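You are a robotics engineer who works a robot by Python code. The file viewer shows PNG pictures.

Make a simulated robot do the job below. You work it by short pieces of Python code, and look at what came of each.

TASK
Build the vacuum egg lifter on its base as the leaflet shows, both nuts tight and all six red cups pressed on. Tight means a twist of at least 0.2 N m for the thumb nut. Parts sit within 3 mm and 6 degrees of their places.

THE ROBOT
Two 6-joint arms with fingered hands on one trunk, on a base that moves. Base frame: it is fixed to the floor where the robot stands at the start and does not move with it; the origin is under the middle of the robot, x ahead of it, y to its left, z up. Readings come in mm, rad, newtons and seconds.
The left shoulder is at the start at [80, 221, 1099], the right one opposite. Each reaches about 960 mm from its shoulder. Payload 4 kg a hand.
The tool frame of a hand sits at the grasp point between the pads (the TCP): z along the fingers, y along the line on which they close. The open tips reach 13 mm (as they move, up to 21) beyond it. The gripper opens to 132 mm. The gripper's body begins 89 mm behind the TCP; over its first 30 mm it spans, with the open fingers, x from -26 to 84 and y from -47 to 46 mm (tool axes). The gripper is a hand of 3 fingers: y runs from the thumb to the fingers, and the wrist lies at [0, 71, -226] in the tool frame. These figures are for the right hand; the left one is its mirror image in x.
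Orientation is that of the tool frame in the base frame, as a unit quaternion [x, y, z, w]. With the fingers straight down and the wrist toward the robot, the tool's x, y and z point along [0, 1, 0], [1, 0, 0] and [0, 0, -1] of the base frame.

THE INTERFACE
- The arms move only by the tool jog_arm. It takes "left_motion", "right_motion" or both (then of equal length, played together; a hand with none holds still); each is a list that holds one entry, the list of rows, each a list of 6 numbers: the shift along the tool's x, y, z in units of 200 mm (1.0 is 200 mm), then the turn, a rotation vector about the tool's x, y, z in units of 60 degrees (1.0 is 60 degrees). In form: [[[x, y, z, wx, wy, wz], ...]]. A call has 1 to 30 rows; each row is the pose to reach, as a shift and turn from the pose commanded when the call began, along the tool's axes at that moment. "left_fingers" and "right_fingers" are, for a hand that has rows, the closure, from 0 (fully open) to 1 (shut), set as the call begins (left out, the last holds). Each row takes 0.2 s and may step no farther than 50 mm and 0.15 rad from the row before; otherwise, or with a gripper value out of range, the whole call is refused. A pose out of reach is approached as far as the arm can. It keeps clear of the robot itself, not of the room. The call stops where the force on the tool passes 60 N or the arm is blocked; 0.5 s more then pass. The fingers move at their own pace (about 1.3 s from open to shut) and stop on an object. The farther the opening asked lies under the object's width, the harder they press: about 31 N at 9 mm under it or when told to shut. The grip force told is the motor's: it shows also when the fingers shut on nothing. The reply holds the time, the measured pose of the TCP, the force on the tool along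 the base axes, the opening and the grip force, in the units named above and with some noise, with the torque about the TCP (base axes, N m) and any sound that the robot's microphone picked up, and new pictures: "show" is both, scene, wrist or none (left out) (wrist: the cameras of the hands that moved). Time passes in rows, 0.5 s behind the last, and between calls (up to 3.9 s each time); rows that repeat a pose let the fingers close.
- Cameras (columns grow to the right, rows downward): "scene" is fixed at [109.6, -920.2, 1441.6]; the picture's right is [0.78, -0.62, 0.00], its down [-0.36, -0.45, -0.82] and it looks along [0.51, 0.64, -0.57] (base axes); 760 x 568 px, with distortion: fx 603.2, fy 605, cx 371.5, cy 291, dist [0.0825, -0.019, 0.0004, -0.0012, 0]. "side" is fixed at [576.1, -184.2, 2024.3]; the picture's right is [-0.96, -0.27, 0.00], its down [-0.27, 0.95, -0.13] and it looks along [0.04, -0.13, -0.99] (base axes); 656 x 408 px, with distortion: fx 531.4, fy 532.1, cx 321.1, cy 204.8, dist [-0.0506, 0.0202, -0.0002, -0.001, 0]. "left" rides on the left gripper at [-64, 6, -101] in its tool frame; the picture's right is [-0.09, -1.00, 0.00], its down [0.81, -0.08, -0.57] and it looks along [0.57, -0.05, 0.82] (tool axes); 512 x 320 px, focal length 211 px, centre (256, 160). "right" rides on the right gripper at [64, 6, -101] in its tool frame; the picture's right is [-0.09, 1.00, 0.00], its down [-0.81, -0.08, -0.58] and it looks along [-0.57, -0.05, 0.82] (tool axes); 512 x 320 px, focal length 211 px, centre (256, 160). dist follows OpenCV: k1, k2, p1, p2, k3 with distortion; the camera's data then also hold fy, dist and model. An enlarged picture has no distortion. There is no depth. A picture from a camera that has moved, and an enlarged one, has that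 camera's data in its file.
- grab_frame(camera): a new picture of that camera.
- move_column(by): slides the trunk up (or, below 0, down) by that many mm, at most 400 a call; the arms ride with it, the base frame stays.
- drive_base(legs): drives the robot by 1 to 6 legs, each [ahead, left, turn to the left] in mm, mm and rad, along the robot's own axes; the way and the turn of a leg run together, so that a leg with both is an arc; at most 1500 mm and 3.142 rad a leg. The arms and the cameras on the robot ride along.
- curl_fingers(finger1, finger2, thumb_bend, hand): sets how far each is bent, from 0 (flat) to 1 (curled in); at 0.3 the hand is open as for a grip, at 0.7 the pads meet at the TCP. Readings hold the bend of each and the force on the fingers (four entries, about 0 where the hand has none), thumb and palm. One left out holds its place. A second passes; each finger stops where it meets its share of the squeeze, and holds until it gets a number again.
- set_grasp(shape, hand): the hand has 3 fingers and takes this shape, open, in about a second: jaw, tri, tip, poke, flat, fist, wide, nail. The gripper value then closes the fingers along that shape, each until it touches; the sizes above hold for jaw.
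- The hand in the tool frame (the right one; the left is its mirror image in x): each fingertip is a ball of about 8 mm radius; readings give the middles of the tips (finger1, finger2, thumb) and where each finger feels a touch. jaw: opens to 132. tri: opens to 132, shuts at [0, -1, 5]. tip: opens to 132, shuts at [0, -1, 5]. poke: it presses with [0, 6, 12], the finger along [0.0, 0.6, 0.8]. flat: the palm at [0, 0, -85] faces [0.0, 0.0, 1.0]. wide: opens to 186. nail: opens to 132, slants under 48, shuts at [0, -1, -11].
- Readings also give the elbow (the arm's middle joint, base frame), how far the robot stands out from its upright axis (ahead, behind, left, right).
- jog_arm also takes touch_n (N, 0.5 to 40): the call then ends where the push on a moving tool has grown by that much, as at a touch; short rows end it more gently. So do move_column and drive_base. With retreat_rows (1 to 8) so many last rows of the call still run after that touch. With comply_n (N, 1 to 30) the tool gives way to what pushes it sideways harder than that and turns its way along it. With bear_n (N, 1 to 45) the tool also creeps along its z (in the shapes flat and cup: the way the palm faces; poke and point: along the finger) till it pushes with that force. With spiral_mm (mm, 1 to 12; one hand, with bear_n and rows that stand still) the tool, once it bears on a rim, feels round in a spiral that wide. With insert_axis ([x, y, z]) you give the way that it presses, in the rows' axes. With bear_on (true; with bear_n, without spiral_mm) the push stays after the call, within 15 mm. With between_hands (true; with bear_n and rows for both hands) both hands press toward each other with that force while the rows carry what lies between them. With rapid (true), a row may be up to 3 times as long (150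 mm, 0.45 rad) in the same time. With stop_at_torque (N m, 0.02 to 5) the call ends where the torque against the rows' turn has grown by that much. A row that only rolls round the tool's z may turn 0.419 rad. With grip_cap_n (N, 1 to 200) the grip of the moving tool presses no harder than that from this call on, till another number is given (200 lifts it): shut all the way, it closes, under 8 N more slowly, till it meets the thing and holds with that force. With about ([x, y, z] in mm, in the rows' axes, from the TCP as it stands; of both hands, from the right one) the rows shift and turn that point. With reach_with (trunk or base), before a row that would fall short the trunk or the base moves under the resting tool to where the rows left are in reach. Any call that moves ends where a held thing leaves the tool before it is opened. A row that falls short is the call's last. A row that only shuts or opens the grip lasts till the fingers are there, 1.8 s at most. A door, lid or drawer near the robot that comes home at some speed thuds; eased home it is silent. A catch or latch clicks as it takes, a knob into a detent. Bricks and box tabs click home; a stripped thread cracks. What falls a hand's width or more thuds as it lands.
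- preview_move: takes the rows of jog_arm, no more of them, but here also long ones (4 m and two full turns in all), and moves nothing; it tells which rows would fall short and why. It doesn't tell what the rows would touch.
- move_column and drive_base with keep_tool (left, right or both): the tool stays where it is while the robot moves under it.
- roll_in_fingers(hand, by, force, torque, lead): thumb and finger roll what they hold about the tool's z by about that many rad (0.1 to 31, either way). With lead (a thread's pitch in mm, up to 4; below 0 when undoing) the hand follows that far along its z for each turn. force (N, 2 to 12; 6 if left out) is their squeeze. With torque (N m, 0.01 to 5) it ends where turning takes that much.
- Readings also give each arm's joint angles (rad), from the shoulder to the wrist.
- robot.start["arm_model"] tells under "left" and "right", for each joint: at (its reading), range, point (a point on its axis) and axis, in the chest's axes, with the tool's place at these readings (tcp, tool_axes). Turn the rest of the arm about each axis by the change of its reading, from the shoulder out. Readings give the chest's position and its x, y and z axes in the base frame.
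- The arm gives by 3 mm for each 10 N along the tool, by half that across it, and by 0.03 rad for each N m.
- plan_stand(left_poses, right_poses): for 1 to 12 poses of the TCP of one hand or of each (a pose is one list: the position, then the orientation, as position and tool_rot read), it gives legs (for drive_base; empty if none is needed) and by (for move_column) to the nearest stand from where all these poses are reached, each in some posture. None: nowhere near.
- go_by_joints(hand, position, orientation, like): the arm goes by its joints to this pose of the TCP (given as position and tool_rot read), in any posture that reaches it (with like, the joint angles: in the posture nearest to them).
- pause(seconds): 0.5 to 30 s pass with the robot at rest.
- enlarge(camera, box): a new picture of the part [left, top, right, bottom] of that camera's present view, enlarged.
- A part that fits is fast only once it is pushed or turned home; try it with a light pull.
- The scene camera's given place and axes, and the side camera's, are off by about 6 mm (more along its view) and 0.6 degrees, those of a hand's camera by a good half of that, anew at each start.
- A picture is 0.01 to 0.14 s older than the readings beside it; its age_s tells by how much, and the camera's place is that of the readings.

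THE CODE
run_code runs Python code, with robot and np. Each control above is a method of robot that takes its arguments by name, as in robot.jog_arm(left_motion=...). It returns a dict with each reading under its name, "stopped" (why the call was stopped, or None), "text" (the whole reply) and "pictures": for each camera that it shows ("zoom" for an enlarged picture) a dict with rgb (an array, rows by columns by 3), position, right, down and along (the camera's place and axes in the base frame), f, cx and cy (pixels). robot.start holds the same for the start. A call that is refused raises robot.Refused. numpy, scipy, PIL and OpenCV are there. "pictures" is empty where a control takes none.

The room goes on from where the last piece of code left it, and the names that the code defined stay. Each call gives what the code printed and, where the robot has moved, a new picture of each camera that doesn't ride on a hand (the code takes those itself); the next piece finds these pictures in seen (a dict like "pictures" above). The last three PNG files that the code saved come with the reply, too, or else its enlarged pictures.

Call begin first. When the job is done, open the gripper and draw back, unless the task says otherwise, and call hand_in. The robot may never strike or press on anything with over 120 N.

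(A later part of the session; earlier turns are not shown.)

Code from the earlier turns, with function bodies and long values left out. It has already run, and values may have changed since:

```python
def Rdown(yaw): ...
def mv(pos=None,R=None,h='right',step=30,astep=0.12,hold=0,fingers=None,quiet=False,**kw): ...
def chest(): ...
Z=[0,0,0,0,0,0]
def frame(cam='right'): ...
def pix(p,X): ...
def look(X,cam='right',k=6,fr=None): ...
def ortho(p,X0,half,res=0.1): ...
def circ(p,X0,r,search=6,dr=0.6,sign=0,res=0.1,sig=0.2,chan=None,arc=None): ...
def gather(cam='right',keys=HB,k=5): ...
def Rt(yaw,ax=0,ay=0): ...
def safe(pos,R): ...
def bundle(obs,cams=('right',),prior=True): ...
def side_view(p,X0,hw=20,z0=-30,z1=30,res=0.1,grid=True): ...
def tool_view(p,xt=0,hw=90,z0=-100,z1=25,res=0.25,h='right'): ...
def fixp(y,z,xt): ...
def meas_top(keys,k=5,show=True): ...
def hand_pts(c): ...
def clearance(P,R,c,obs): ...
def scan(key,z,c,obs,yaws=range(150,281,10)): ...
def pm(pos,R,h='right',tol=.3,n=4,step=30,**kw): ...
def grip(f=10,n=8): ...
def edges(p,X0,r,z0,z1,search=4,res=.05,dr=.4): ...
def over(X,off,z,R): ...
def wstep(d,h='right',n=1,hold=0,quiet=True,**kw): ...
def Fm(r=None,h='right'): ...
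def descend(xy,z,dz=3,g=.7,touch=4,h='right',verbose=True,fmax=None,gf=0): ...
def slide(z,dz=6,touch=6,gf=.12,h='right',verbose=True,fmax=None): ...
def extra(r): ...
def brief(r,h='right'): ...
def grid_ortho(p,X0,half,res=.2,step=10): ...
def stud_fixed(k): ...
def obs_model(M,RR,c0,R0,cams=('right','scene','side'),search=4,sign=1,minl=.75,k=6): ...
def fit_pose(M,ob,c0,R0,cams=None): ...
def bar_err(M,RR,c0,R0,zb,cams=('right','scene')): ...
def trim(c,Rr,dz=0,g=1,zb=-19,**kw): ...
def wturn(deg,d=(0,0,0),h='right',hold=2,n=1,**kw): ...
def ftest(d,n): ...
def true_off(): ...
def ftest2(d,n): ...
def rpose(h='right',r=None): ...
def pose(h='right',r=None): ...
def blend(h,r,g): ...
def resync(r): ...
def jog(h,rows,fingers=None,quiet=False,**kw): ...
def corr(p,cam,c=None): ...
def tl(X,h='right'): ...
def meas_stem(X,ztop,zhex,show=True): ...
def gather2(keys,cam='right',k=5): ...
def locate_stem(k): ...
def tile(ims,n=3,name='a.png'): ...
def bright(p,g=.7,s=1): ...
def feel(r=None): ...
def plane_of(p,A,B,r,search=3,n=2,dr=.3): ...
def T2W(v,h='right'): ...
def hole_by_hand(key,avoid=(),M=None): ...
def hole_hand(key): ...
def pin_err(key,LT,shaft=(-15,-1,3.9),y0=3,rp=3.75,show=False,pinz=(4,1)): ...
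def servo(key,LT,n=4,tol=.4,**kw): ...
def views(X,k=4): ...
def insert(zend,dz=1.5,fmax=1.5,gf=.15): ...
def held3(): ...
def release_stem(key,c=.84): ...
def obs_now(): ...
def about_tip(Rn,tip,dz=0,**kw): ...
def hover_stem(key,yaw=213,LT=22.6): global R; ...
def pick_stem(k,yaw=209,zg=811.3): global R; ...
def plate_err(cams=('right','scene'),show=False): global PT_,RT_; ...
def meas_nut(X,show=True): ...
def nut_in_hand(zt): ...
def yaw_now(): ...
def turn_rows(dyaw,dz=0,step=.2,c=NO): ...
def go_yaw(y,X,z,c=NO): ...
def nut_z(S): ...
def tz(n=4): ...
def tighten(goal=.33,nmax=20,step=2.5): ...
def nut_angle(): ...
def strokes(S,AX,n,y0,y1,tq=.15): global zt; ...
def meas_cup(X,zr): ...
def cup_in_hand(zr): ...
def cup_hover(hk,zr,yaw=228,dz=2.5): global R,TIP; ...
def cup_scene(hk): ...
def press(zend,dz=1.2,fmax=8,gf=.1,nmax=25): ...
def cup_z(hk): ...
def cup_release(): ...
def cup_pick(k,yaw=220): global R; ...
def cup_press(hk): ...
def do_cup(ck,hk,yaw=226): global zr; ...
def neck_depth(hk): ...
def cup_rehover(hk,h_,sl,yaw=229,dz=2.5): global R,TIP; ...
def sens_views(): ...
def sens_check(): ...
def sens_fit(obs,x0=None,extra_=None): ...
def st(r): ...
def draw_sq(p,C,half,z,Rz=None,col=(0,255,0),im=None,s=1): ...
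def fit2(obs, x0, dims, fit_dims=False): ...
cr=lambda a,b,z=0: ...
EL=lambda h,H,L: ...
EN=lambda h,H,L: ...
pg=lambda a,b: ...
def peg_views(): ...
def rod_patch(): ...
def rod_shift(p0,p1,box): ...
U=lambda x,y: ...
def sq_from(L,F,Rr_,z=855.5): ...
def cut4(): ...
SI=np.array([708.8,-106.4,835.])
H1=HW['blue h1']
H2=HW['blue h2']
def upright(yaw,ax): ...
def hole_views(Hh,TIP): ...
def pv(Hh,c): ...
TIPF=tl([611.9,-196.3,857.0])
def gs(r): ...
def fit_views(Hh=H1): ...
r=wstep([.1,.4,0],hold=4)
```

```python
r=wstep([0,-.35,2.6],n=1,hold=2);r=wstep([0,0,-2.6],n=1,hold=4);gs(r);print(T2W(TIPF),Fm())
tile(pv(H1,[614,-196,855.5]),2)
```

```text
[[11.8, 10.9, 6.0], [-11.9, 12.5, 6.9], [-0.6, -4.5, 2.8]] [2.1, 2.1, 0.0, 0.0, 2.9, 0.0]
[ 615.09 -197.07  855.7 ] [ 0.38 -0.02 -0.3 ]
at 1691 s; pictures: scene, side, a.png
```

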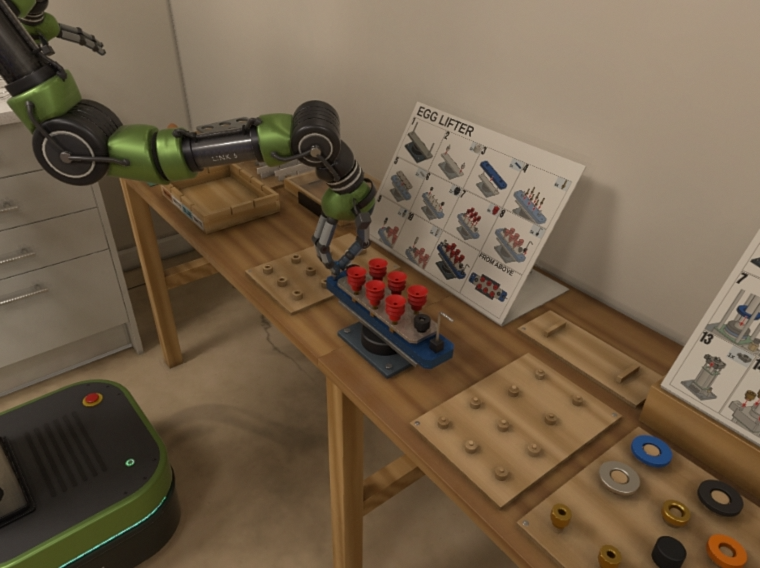

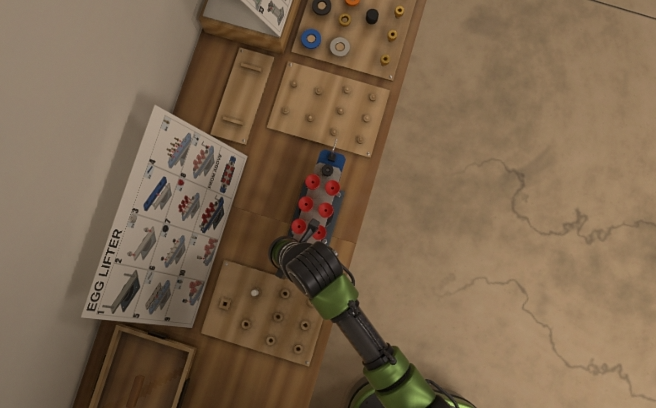

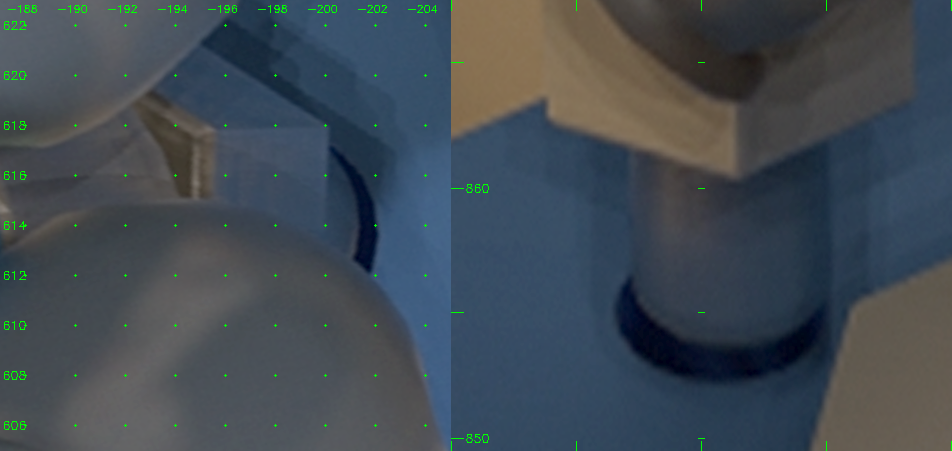

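```python
r=wstep([-.45,.05,2.6],n=1,hold=2);r=wstep([0,0,-2.6],n=1,hold=4);gs(r);print(T2W(TIPF),Fm())
tile(pv(H1,[614,-196,855.5]),2)
```

```text
[[11.8, 10.9, 6.0], [-11.9, 12.5, 6.9], [-0.6, -4.5, 2.8]] [2.1, 2.0, 0.0, 0.0, 3.0, 0.0]
[ 614.73 -196.79  855.43] [ 0.07 -0.28 -0.24]
at 1693 s; pictures: scene, side, a.png
```

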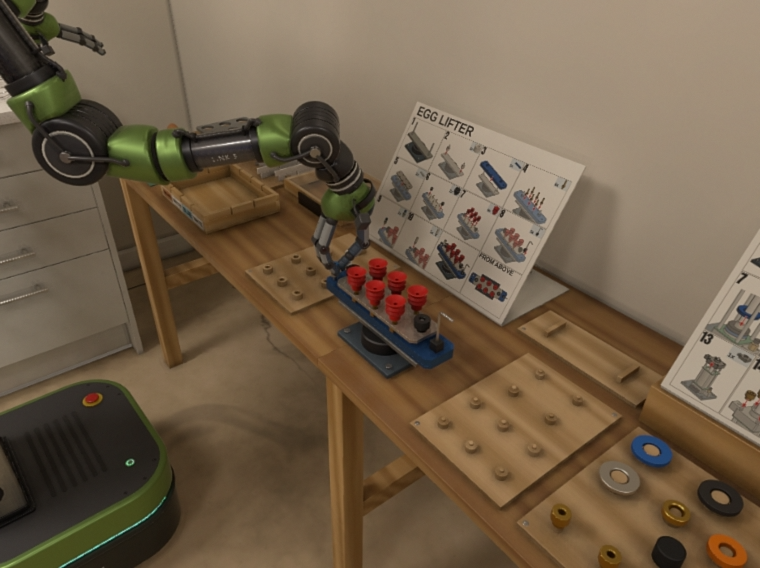

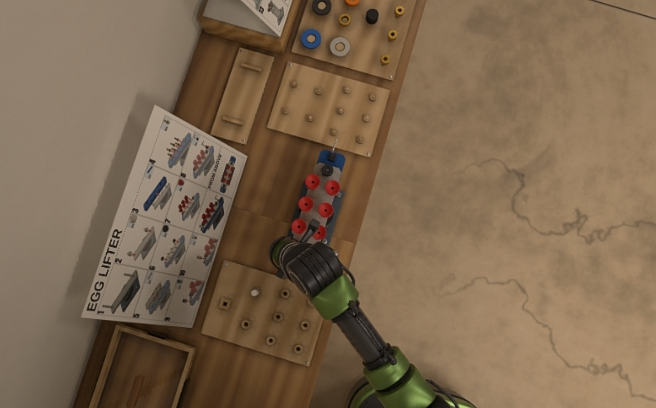

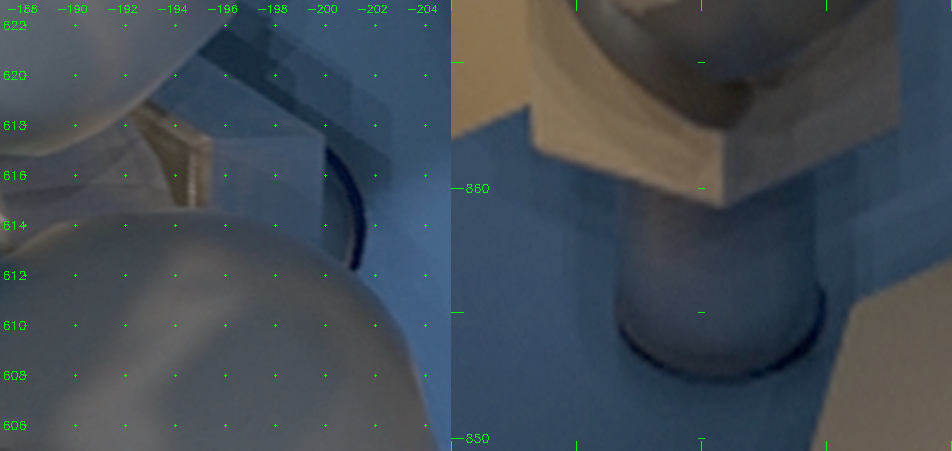

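```python
r=wstep([.1,-.05,-2.6],n=1,hold=4);gs(r);print(T2W(TIPF),Fm())
tile(pv(H1,[614,-196,855.5]),2)
```

```text
[[11.5, 8.2, 5.5], [-12.8, 9.5, 5.5], [0.3, -7.1, 2.8]] [0.7, 0.6, 0.1, 0.0, 0.2, 0.0]
[ 614.82 -196.57  853.01] [-0.12  0.2  -0.08]
at 1694 s; pictures: scene, side, a.png
```

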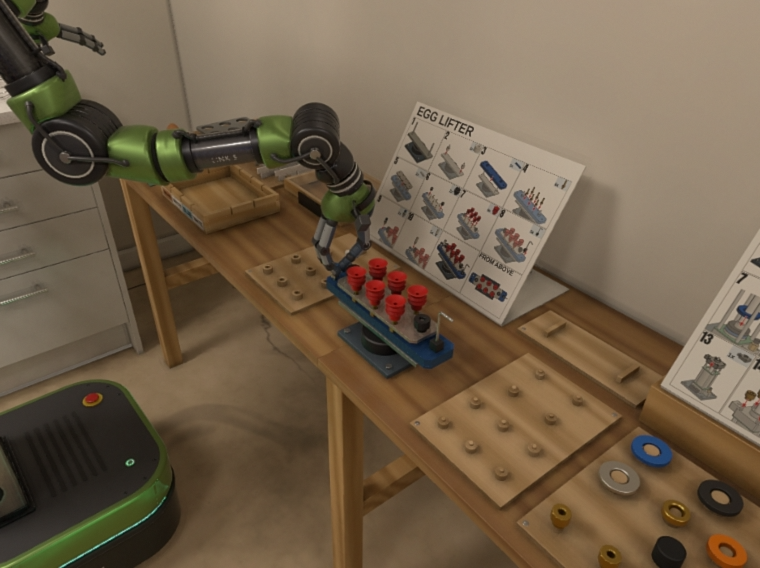

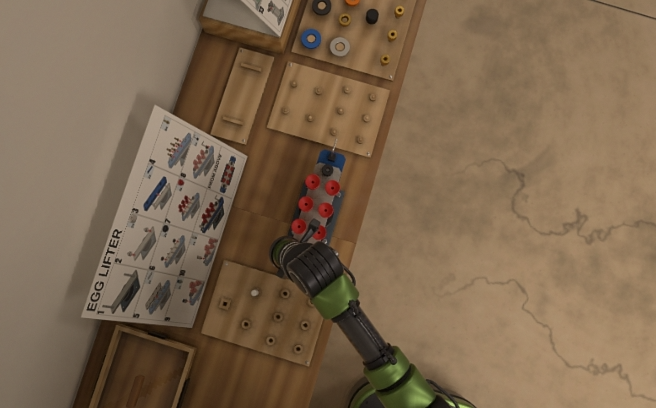

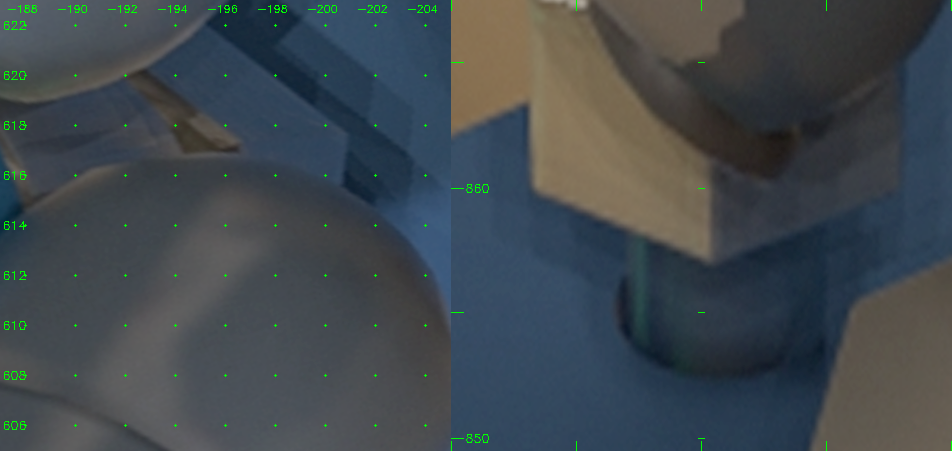

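```python
feel();a,s,c1,c2_=fit_views()
```

```text
tips [[11.5, 8.2, 5.5], [-12.8, 9.5, 5.5], [0.3, -7.1, 2.8]] f [0.7, 0.6, 0.1, 0.0, 0.2, 0.0] touch [[6.8, 8.7, 8.4], [-6.2, 9.3, 6.5], None] w 4.8 F [-0.12  0.2  -0.08]
h2 by hand [ 1.2  -1.06  0.  ] 4.19 0.7 bore [ 613.88 -196.94  886.  ] [ 0.6   7.52 -1.71] 2.95 0.79 cam [ 618.06 -262.62  984.58]
at 1694 s; pictures: a.png
```

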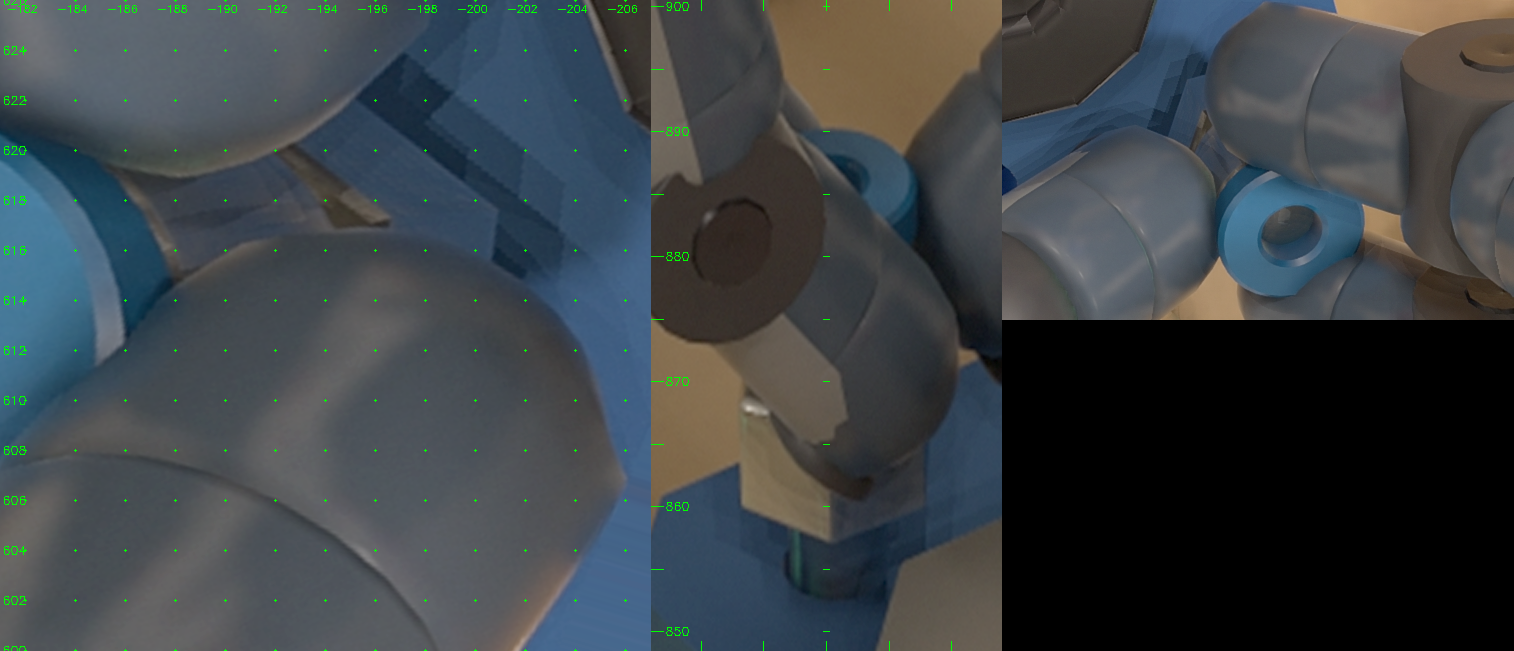

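```python
v=[]
for i in range(3):
    r=wstep([0,0,-2.6 if i<2 else -2.2],n=1,hold=4);gs(r);print(T2W(TIPF),Fm(),extra(r));v.append(pv(H1,[614,-196,855.5])[1])
    if Fm()[2]>1.0: break
tile(v,3)
```

```text
[[11.5, 8.2, 5.5], [-12.8, 9.5, 5.5], [0.4, -6.2, 3.0]] [0.8, 1.0, 0.1, 0.0, 0.5, 0.0]
[ 614.71 -196.42  850.23] [-0.26 -0.35 -0.21] 
   [[11.5, 8.2, 5.5], [-12.8, 9.5, 5.5], [0.4, -6.2, 3.0]] [0.9, 0.9, 0.0, 0.0, 0.6, 0.0]
[ 614.84 -196.48  847.55] [-0.26  0.19 -0.16] 
   [[11.5, 8.2, 5.5], [-12.8, 9.5, 5.5], [0.4, -6.2, 3.0]] [1.7, 1.6, 0.0, 0.1, 0.8, 0.0]
[ 614.86 -196.68  845.16] [-0.46 -0.33  1.28]
at 1697 s; pictures: scene, side, a.png
```

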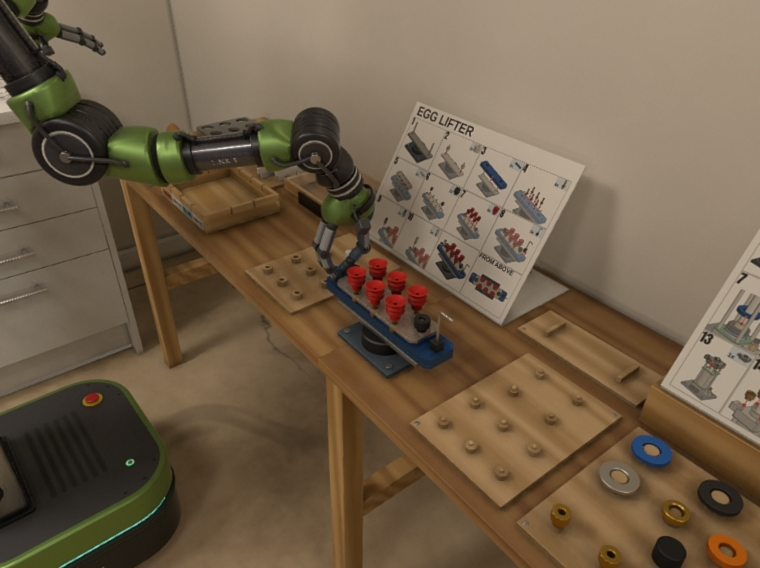

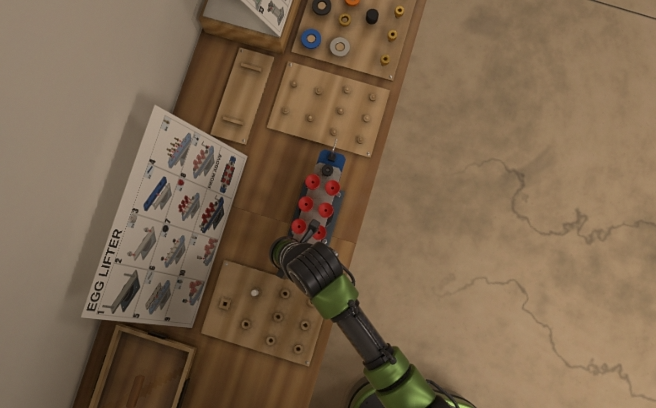

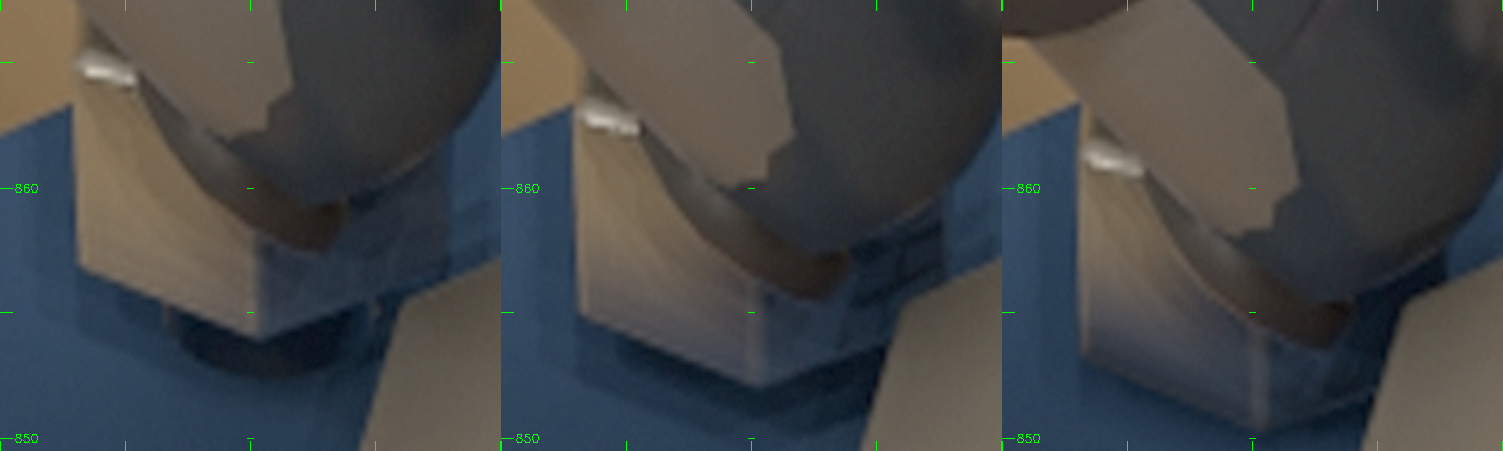

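```python
r=wstep([0,0,-1.3],n=1,hold=4);gs(r);print(T2W(TIPF),Fm(),extra(r));v.append(pv(H1,[614,-196,855.5])[1]);tile(v[-2:],2)
```

```text
[[11.5, 8.2, 5.5], [-12.8, 9.5, 5.5], [0.4, -6.2, 3.0]] [2.5, 1.9, 0.0, 0.1, 1.2, 0.0]
[ 614.86 -196.83  843.94] [-0.3  -0.77  2.37]
at 1698 s; pictures: scene, side, a.png
```

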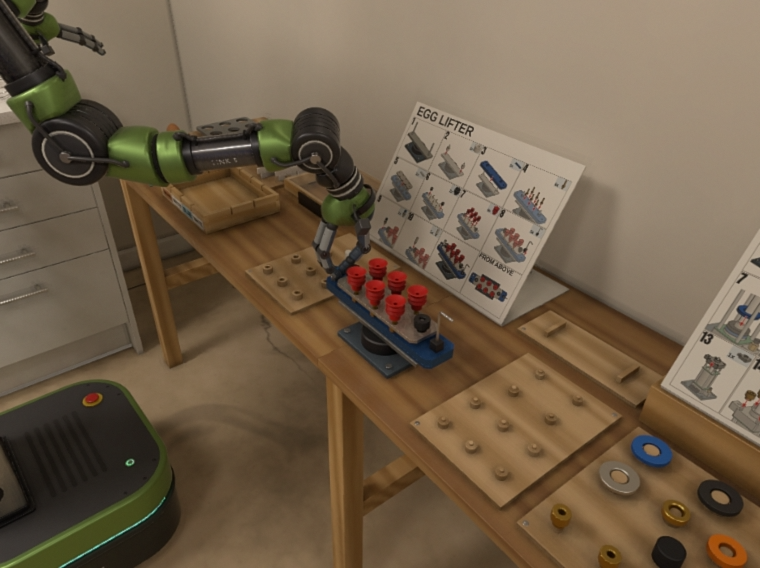

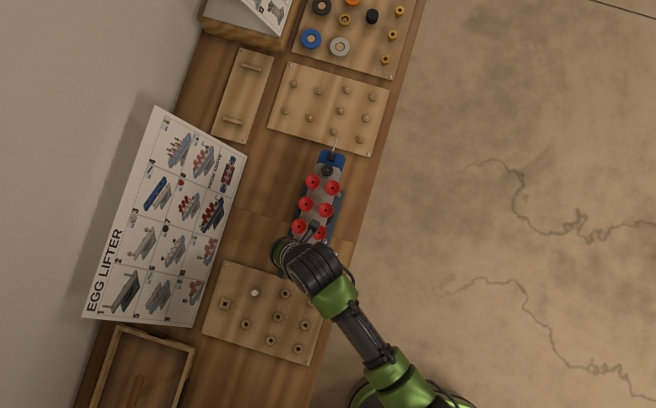

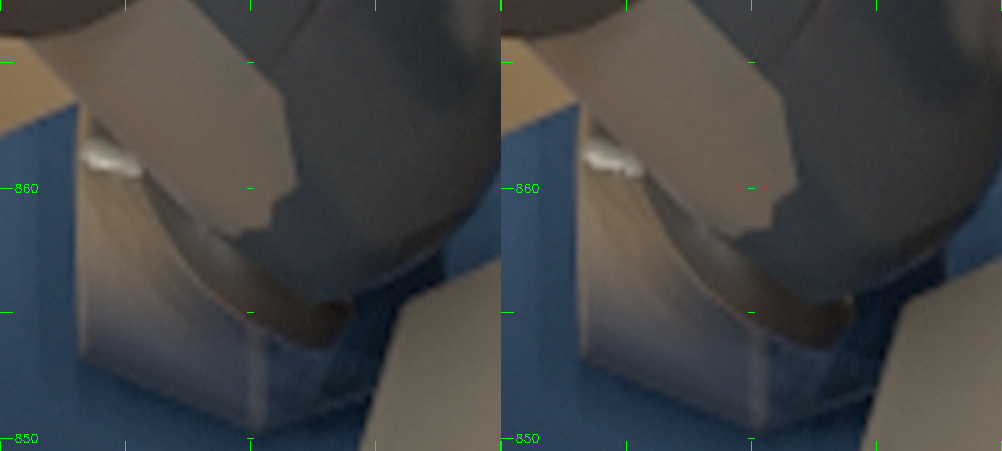

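```python
wstep([0,0,1.8],n=1,hold=2)
r=jog('right',[Z]*4,fingers=.82,quiet=True);gs(r);print(r['right_width'],Fm(),extra(r))
r=wstep([0,0,18],n=4,hold=1,touch_n=2);print(r['stopped'])
r=wstep([0,0,40],n=3,hold=3)
a=look(H1+[12,0,10],k=4);s=look(H1+[0,0,12],'scene',k=11)
c1=circ(a,H1+[0,0,23],2.9,4,dr=.4);c2_=circ(a,H2,4.15,4,dr=.3);print('fitting top - h1',c1['X']-H1,' h2',c2_['X']-H2)
tile([bright(a),grid_ortho(a,H1+[0,0,8.5],16,.07,5),side_view(s,H1,16,-9,32,res=.08)],3)
```

```text
[[12.1, 20.1, 5.3], [-12.6, 19.4, 5.4], [-0.2, -21.0, 3.2]] [0.1, 0.0, 0.0, 0.1, 0.0, 0.0]
24.1 [-0.21 -0.25 -0.05] 
None
fitting top - h1 [ 1.17 -1.69 23.  ]  h2 [ 0.62 -2.25  0.  ]
at 1704 s; pictures: scene, side, a.png
```

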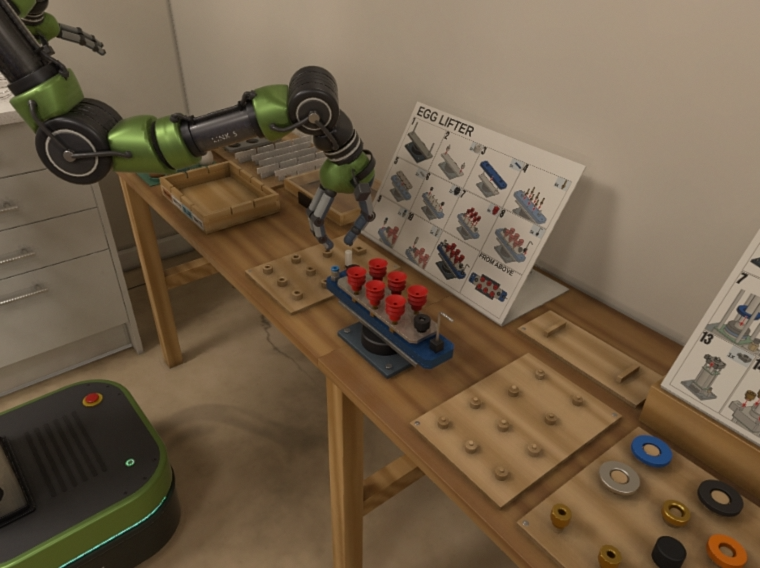

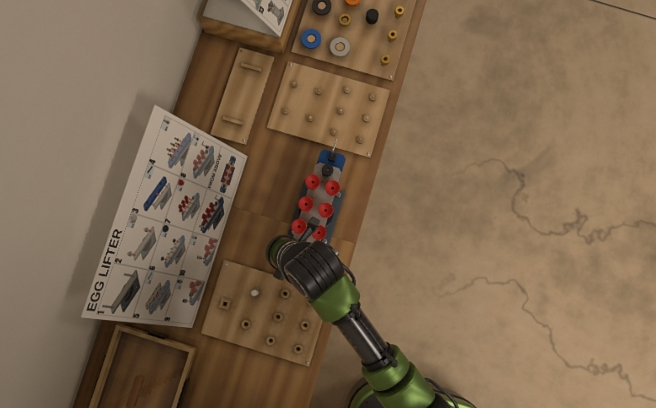

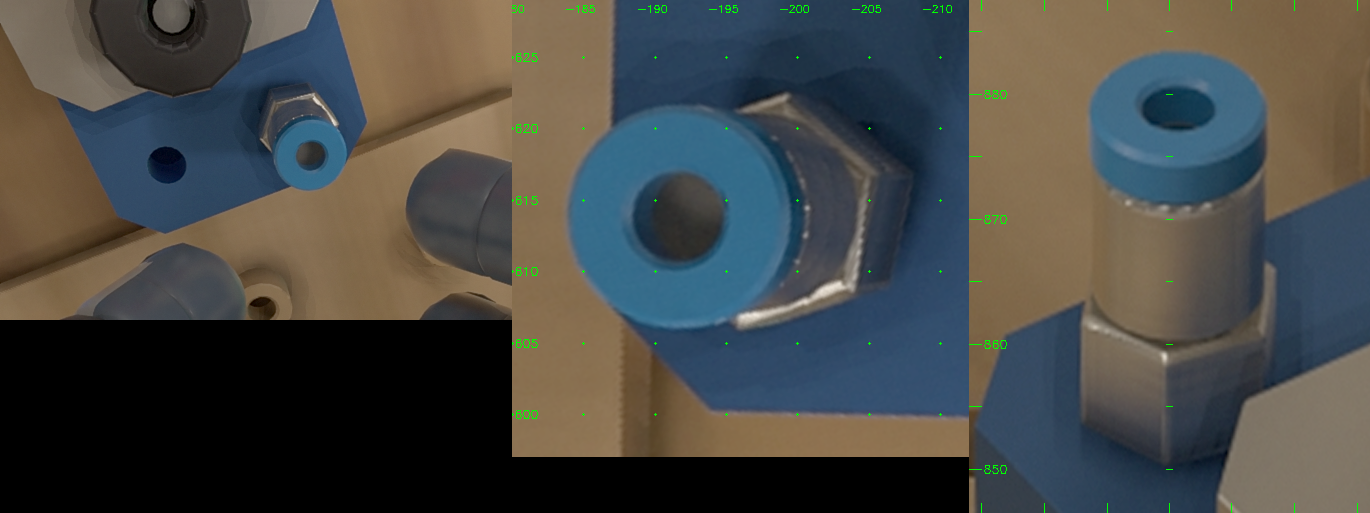

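```python
R=Rdown(175);mv([640,-170,945],R,fingers=.78,quiet=True);assert safe(over(SI,(0,3),900,R),R)
mv(over(SI,(0,3),930,R),R,quiet=True);r=mv(over(SI,(0,3),862,R),R,step=12,hold=3,quiet=True,touch_n=3);print(r['stopped'])
f1=look(SI-[0,0,10],k=4.5);f2=look(SI-[0,0,15],'scene',k=10)
c1=circ(f1,SI,5.2,4,dr=.8);print(c1['X'],c1['r'],c1['inl'])
e1=plane_of(f1,SI-[0,0,28],SI-[0,0,4],6.9);e2=plane_of(f2,SI-[0,0,26],SI-[0,0,4],6.9);print(e1['off'],e1['sl'],e1['r'],e1['n'],'|',e2['off'],e2['sl'],e2['r'],e2['n'])
tile([bright(f1),grid_ortho(f1,SI,16,.08,5),side_view(f2,SI,22,-45,15,res=.11)],3)
```

```text
None
[ 710.88 -105.92  835.  ] 5.441355084379442 0.5555555555555556
-2.1600000000001867 -0.003999999999999837 7.0600000000000005 [-0.99  0.16  0.  ] | -0.060000000000231424 -0.003999999999999837 6.96 [-0.8  0.6  0. ]
at 1709 s; pictures: scene, side, a.png
```

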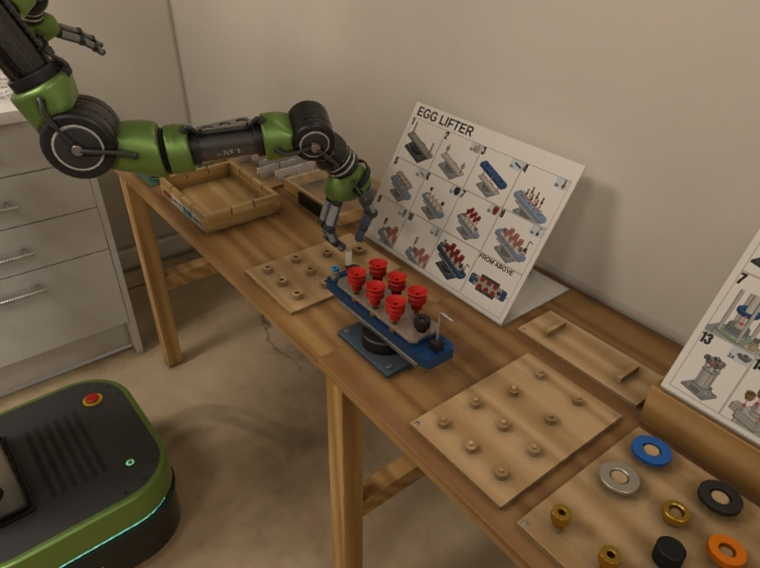

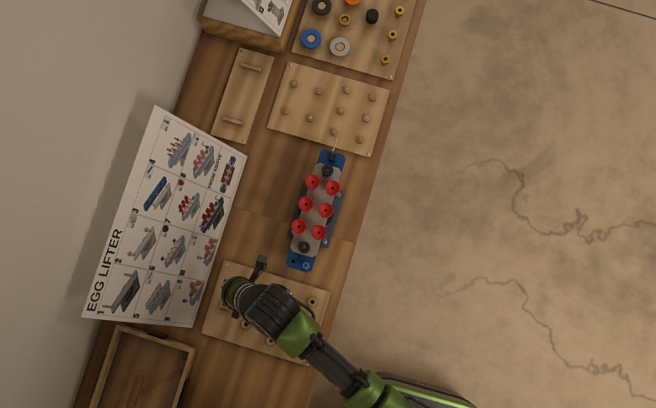

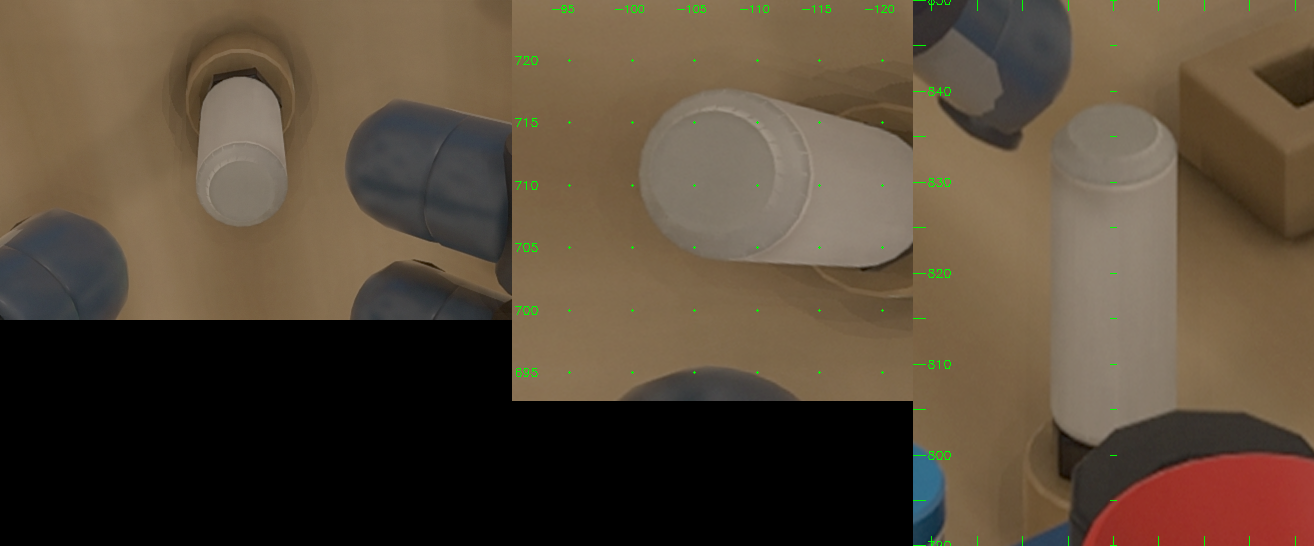

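```python
SI2=np.array([711.0,-106.2,835.3])
r=mv(over(SI2,(0,3),831.5,R),R,step=7,hold=3,touch_n=3,fingers=.80,quiet=True);print(r['stopped'],pose()[0])
def sil_top(a,zt):
    c=circ(a,T2W([0,3,zt]),5.1,4,dr=.3);c2=circ(a,T2W([0,3,zt+1.8]),6.9,4,dr=.2)
    print('  top in tool',tl(c['X']),round(c['r'],2),round(c['inl'],2),'shoulder',tl(c2['X']),round(c2['r'],2),round(c2['inl'],2));return c,c2
ZS=pose()[0][2]-835.3
f1=look(T2W([0,2,4]),k=5);c,c2=sil_top(f1,ZS);e1=plane_of(f1,T2W([0,3,25]),T2W([0,3,0]),7);print(tl(e1['A']),tl(e1['B']))
tile([bright(f1),c['vis'],c2['vis']],3)
```

```text
None [ 714.03 -106.55  831.52]
  top in tool [ 1.16  3.57 -3.78] 5.23 0.69 shoulder [ 1.62  3.92 -1.98] 6.87 0.61
[-0.02  3.99 25.  ] [-0.01  3.89 -0.  ]
at 1711 s; pictures: scene, side, a.png
```

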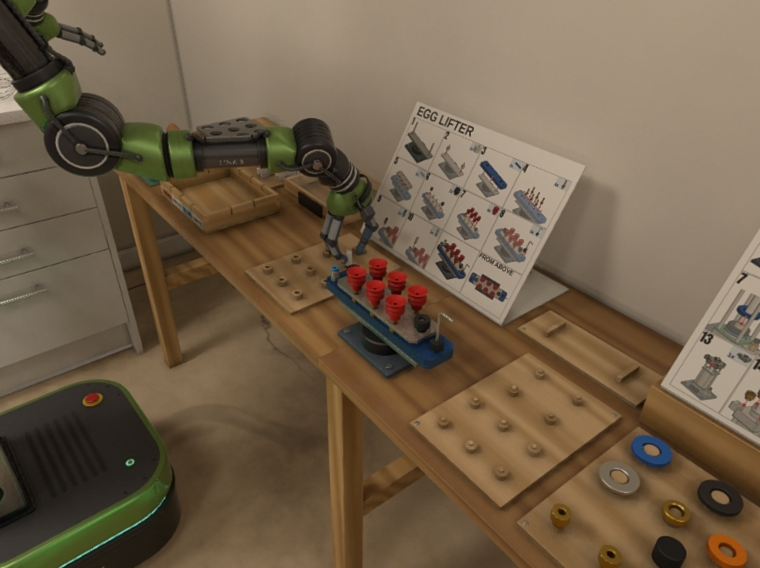

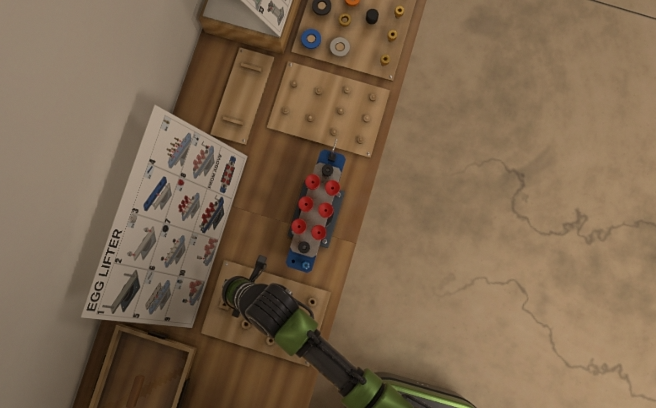

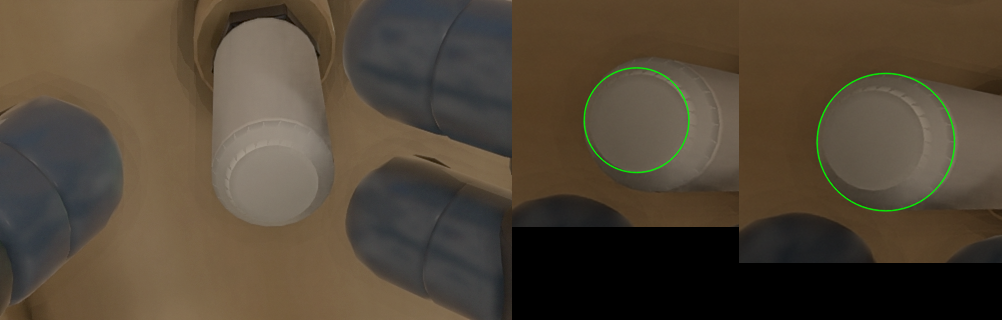

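```python
d=pose()[1]@np.array([.7,.6,0]);wstep(d+[0,0,2.6],hold=1);wstep([0,0,-2.6],hold=2)
f0=look(T2W([0,2,4]),k=5);c,c2=sil_top(f0,ZS)
jog('right',[Z]*10,fingers=1,grip_cap_n=5.5,quiet=True);feel();jog('right',[Z]*4,quiet=True);feel();print(Fm())
f1=look(T2W([0,2,4]),k=5);c,c2=sil_top(f1,ZS);f2=look(SI-[0,0,12],'scene',k=10)
tile([bright(f0),bright(f1),side_view(f2,SI,22,-45,15,res=.11)],3)
```

```text
top in tool [-0.24  3.44 -3.78] 5.27 0.68 shoulder [ 0.25  3.74 -1.98] 6.95 0.56
tips [[12.0, 9.7, 4.7], [-12.6, 8.7, 5.1], [0.3, -11.2, 4.4]] f [2.1, 2.7, 0.1, 0.0, 4.8, 0.0] touch [[5.5, 6.8, 5.2], [-6.2, 5.9, 4.6], [0.5, -3.1, 4.2]] w 5.3 F [-0.11  0.06  0.16]
tips [[12.0, 9.7, 4.7], [-12.6, 8.7, 5.1], [0.3, -11.2, 4.4]] f [2.1, 2.7, 0.0, 0.1, 4.8, 0.0] touch [[5.3, 6.9, 5.4], [-6.3, 6.0, 4.6], [0.2, -4.3, 3.7]] w 5.3 F [-0.09  0.15  0.08]
[-0.09  0.15  0.08]
  top in tool [-0.15  2.56 -3.78] 5.34 0.67 shoulder [ 0.4   2.78 -1.98] 7.03 0.72
at 1717 s; pictures: scene, side, a.png
```

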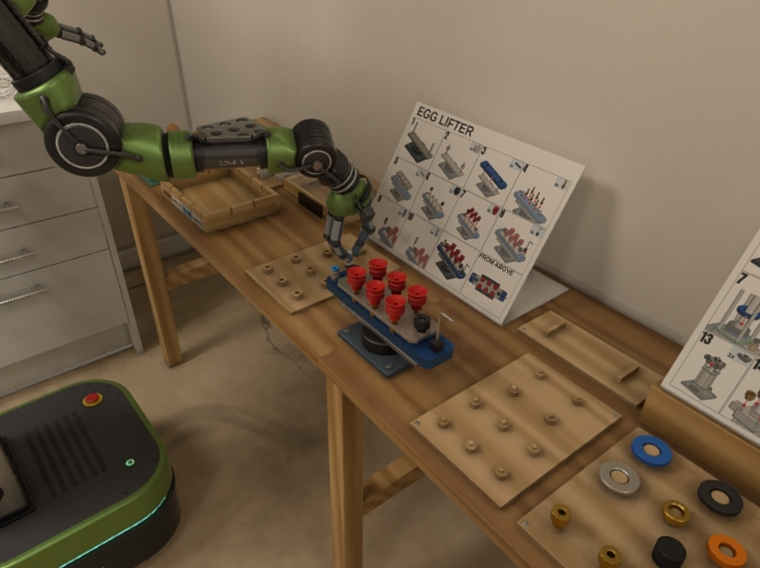

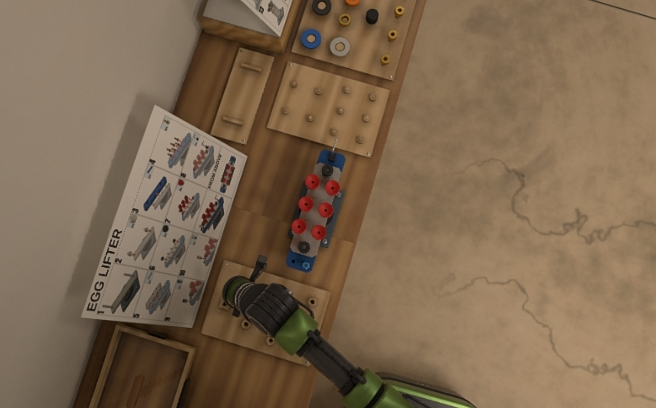

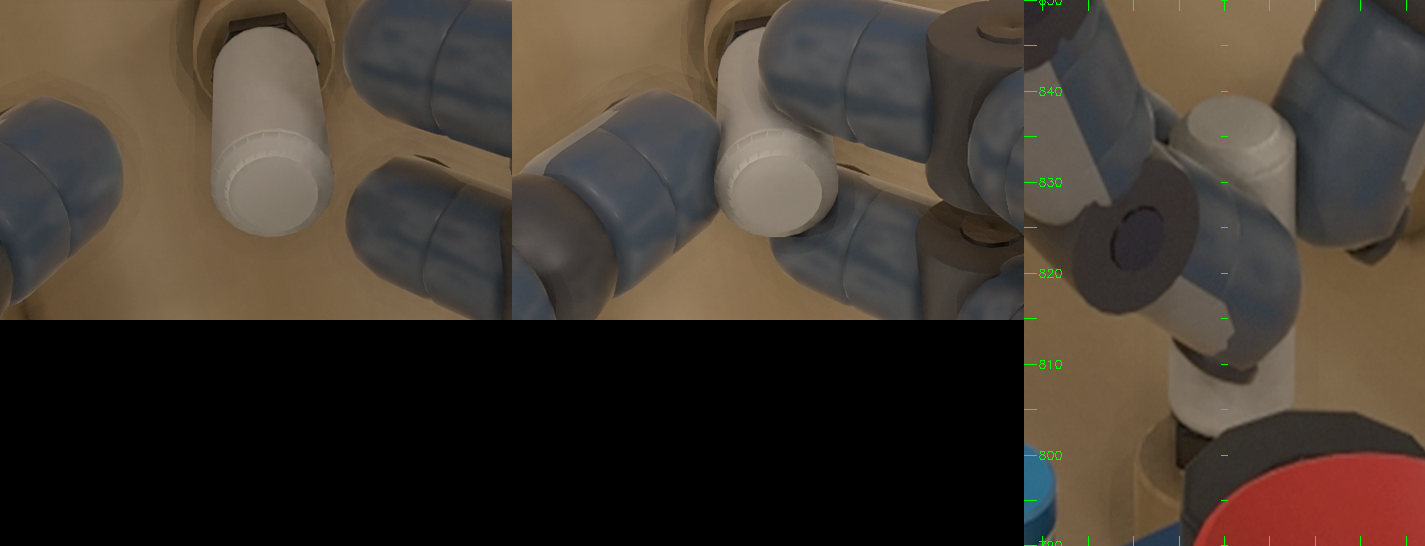

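```python
for i in range(4):
    r=wstep([0,0,2.6],hold=2);print(round(pose()[0][2],1),Fm(),r['right_finger forces'],r['right_width'])
    if abs(Fm()[2])>2.5: break
wstep([0,0,6],n=2);wstep([0,0,20],n=4,hold=2);feel();assert held3()
TIPL=np.array([0,3.0,ZS+45]);P,_=pose();mv([P[0],P[1],950],step=20,quiet=True)
mv(np.r_[H2[:2],905]-R@TIPL,R,step=15,quiet=True);r=mv(np.r_[H2[:2],882]-R@TIPL,R,step=6,hold=4,touch_n=2.5,quiet=True);print(r['stopped']);feel()
a=look(T2W([0,3,20]),k=4.5);s=look(H2+[0,0,45],'scene',k=8);c,c2=sil_top(a,ZS)
tile([bright(a,s=1.6),side_view(s,H2,20,10,80,res=.11)],2);print(T2W(TIPL),pose()[0])
```

```text
834.1 [0.2  0.39 0.42] [2.2, 2.7, 0.0, 0.1, 4.9, 0.1] 5.3
836.6 [-0.72 -0.09  0.12] [2.3, 2.7, 0.1, 0.0, 4.8, 0.1] 5.3
839.2 [ 0.26 -0.15 -0.21] [2.3, 2.8, 0.1, 0.0, 4.8, 0.1] 4.7
841.7 [ 0.17  0.05 -0.45] [2.3, 2.7, 0.1, 0.0, 4.8, 0.1] 4.7
tips [[12.0, 9.7, 4.7], [-12.6, 8.7, 5.1], [0.3, -11.2, 4.4]] f [2.4, 2.7, 0.0, 0.1, 4.9, 0.1] touch [[5.6, 7.4, 5.4], [-5.5, 6.3, 5.6], [-0.5, -4.0, 4.3]] w 4.7 F [ 0.   -0.24  0.15]
None
tips [[12.0, 9.7, 4.7], [-12.6, 8.7, 5.1], [0.3, -11.2, 4.4]] f [2.7, 2.8, 0.0, 0.1, 4.7, 0.1] touch [[5.5, 7.4, 4.5], [-5.6, 7.5, 4.7], [0.1, -4.6, 4.0]] w 4.7 F [-0.08  0.   -0.01]
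  top in tool [-0.11  2.89 -3.78] 5.31 0.67 shoulder [ 0.46  3.   -1.98] 7.04 0.78
[ 643.13 -196.26  882.42] [ 646.15 -196.49  923.64]
at 1727 s; pictures: scene, side, a.png
```

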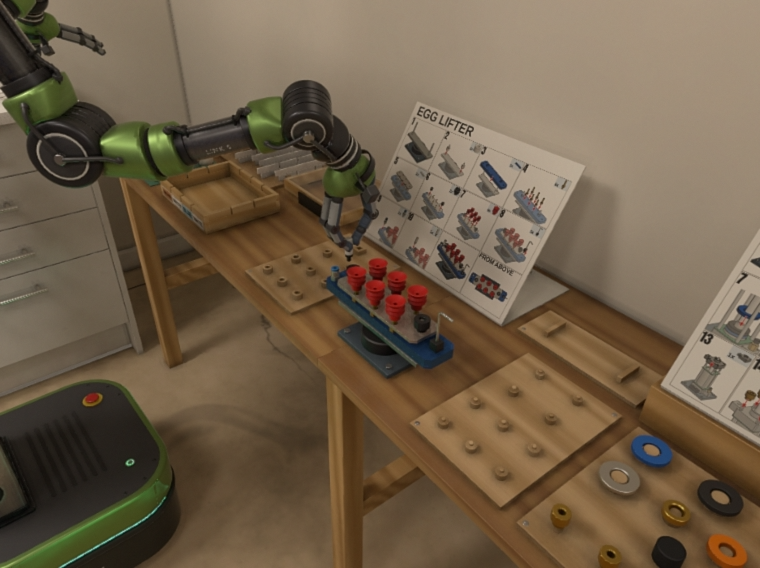

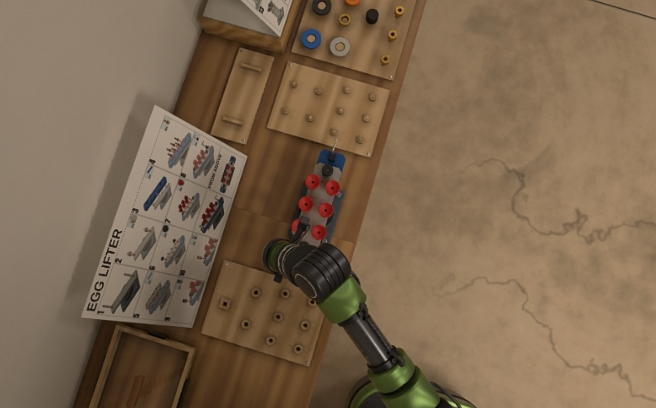

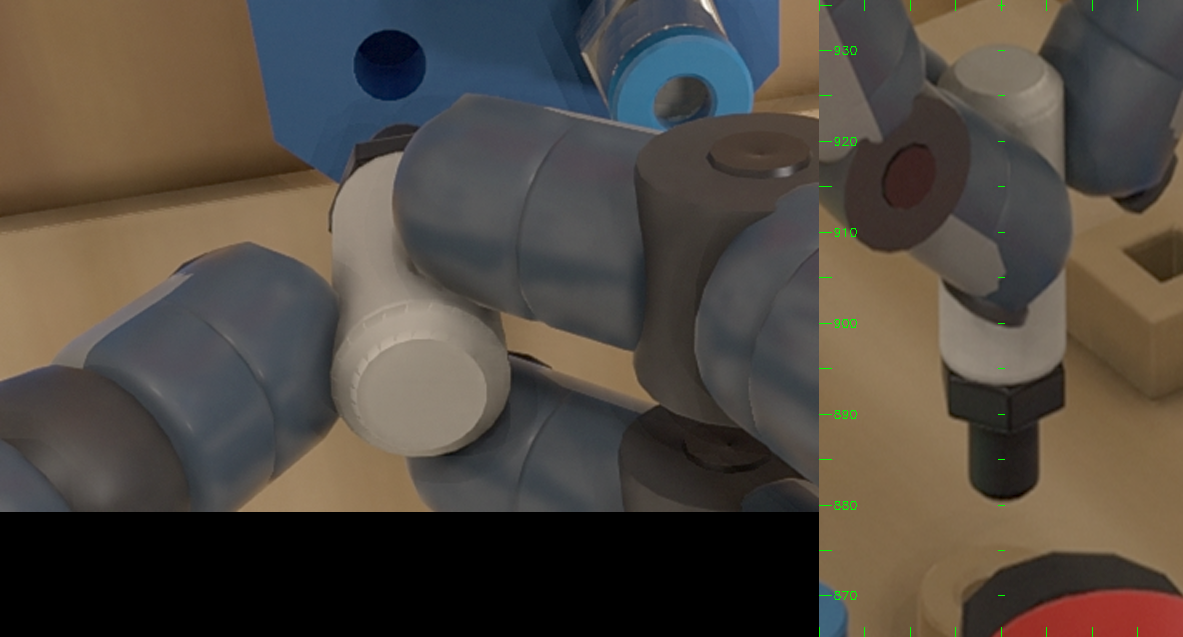

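```python
H2s=np.array([643.26,-197.5,855.5])
def sil_meas(show=True):
    T=T2W(TIPL);a=look(T2W([0,3,30]),k=6);s=look(T+[0,0,22],'scene',k=10)
    ch_=circ(a,H2,4.17,4,dr=.2)
    eb=plane_of(s,T+[0,0,16],T+[0,0,20],6.95,n=1,dr=.15)
    out='hole by hand %s r %.2f inl %.2f | tip nominal %s | body lateral (right +) %.2f r %.2f'%(ch_['X'][:2],ch_['r'],ch_['inl'],T,-eb['n']@(eb['A']-H2s)*np.sign(eb['n'][1]),eb['r'])
    if T[2]>877:
        ep=plane_of(s,T+[0,0,.5],T+[0,0,4.5],3.9,n=1,dr=.2);out+=' pin lateral %.2f r %.2f'%(-ep['n']@(ep['A']-H2s)*np.sign(ep['n'][1]),ep['r'])
    print(out,'cam',a['position'])
    v=[grid_ortho(a,np.r_[643,-197,T[2]],11,.04,2),grid_ortho(a,[643,-197,855.5],11,.04,2),side_view(s,np.r_[H2s[:2],T[2]],14,-5,50,res=.1)]
    if show: tile(v,3)
    return v
v=sil_meas()
```

```text
hole by hand [ 644.17 -196.39] r 4.19 inl 1.00 | tip nominal [ 643.13 -196.26  882.42] | body lateral (right +) -0.73 r 7.00 pin lateral -0.50 r 3.68 cam [ 636.81 -258.65 1026.23]
at 1727 s; pictures: a.png
```

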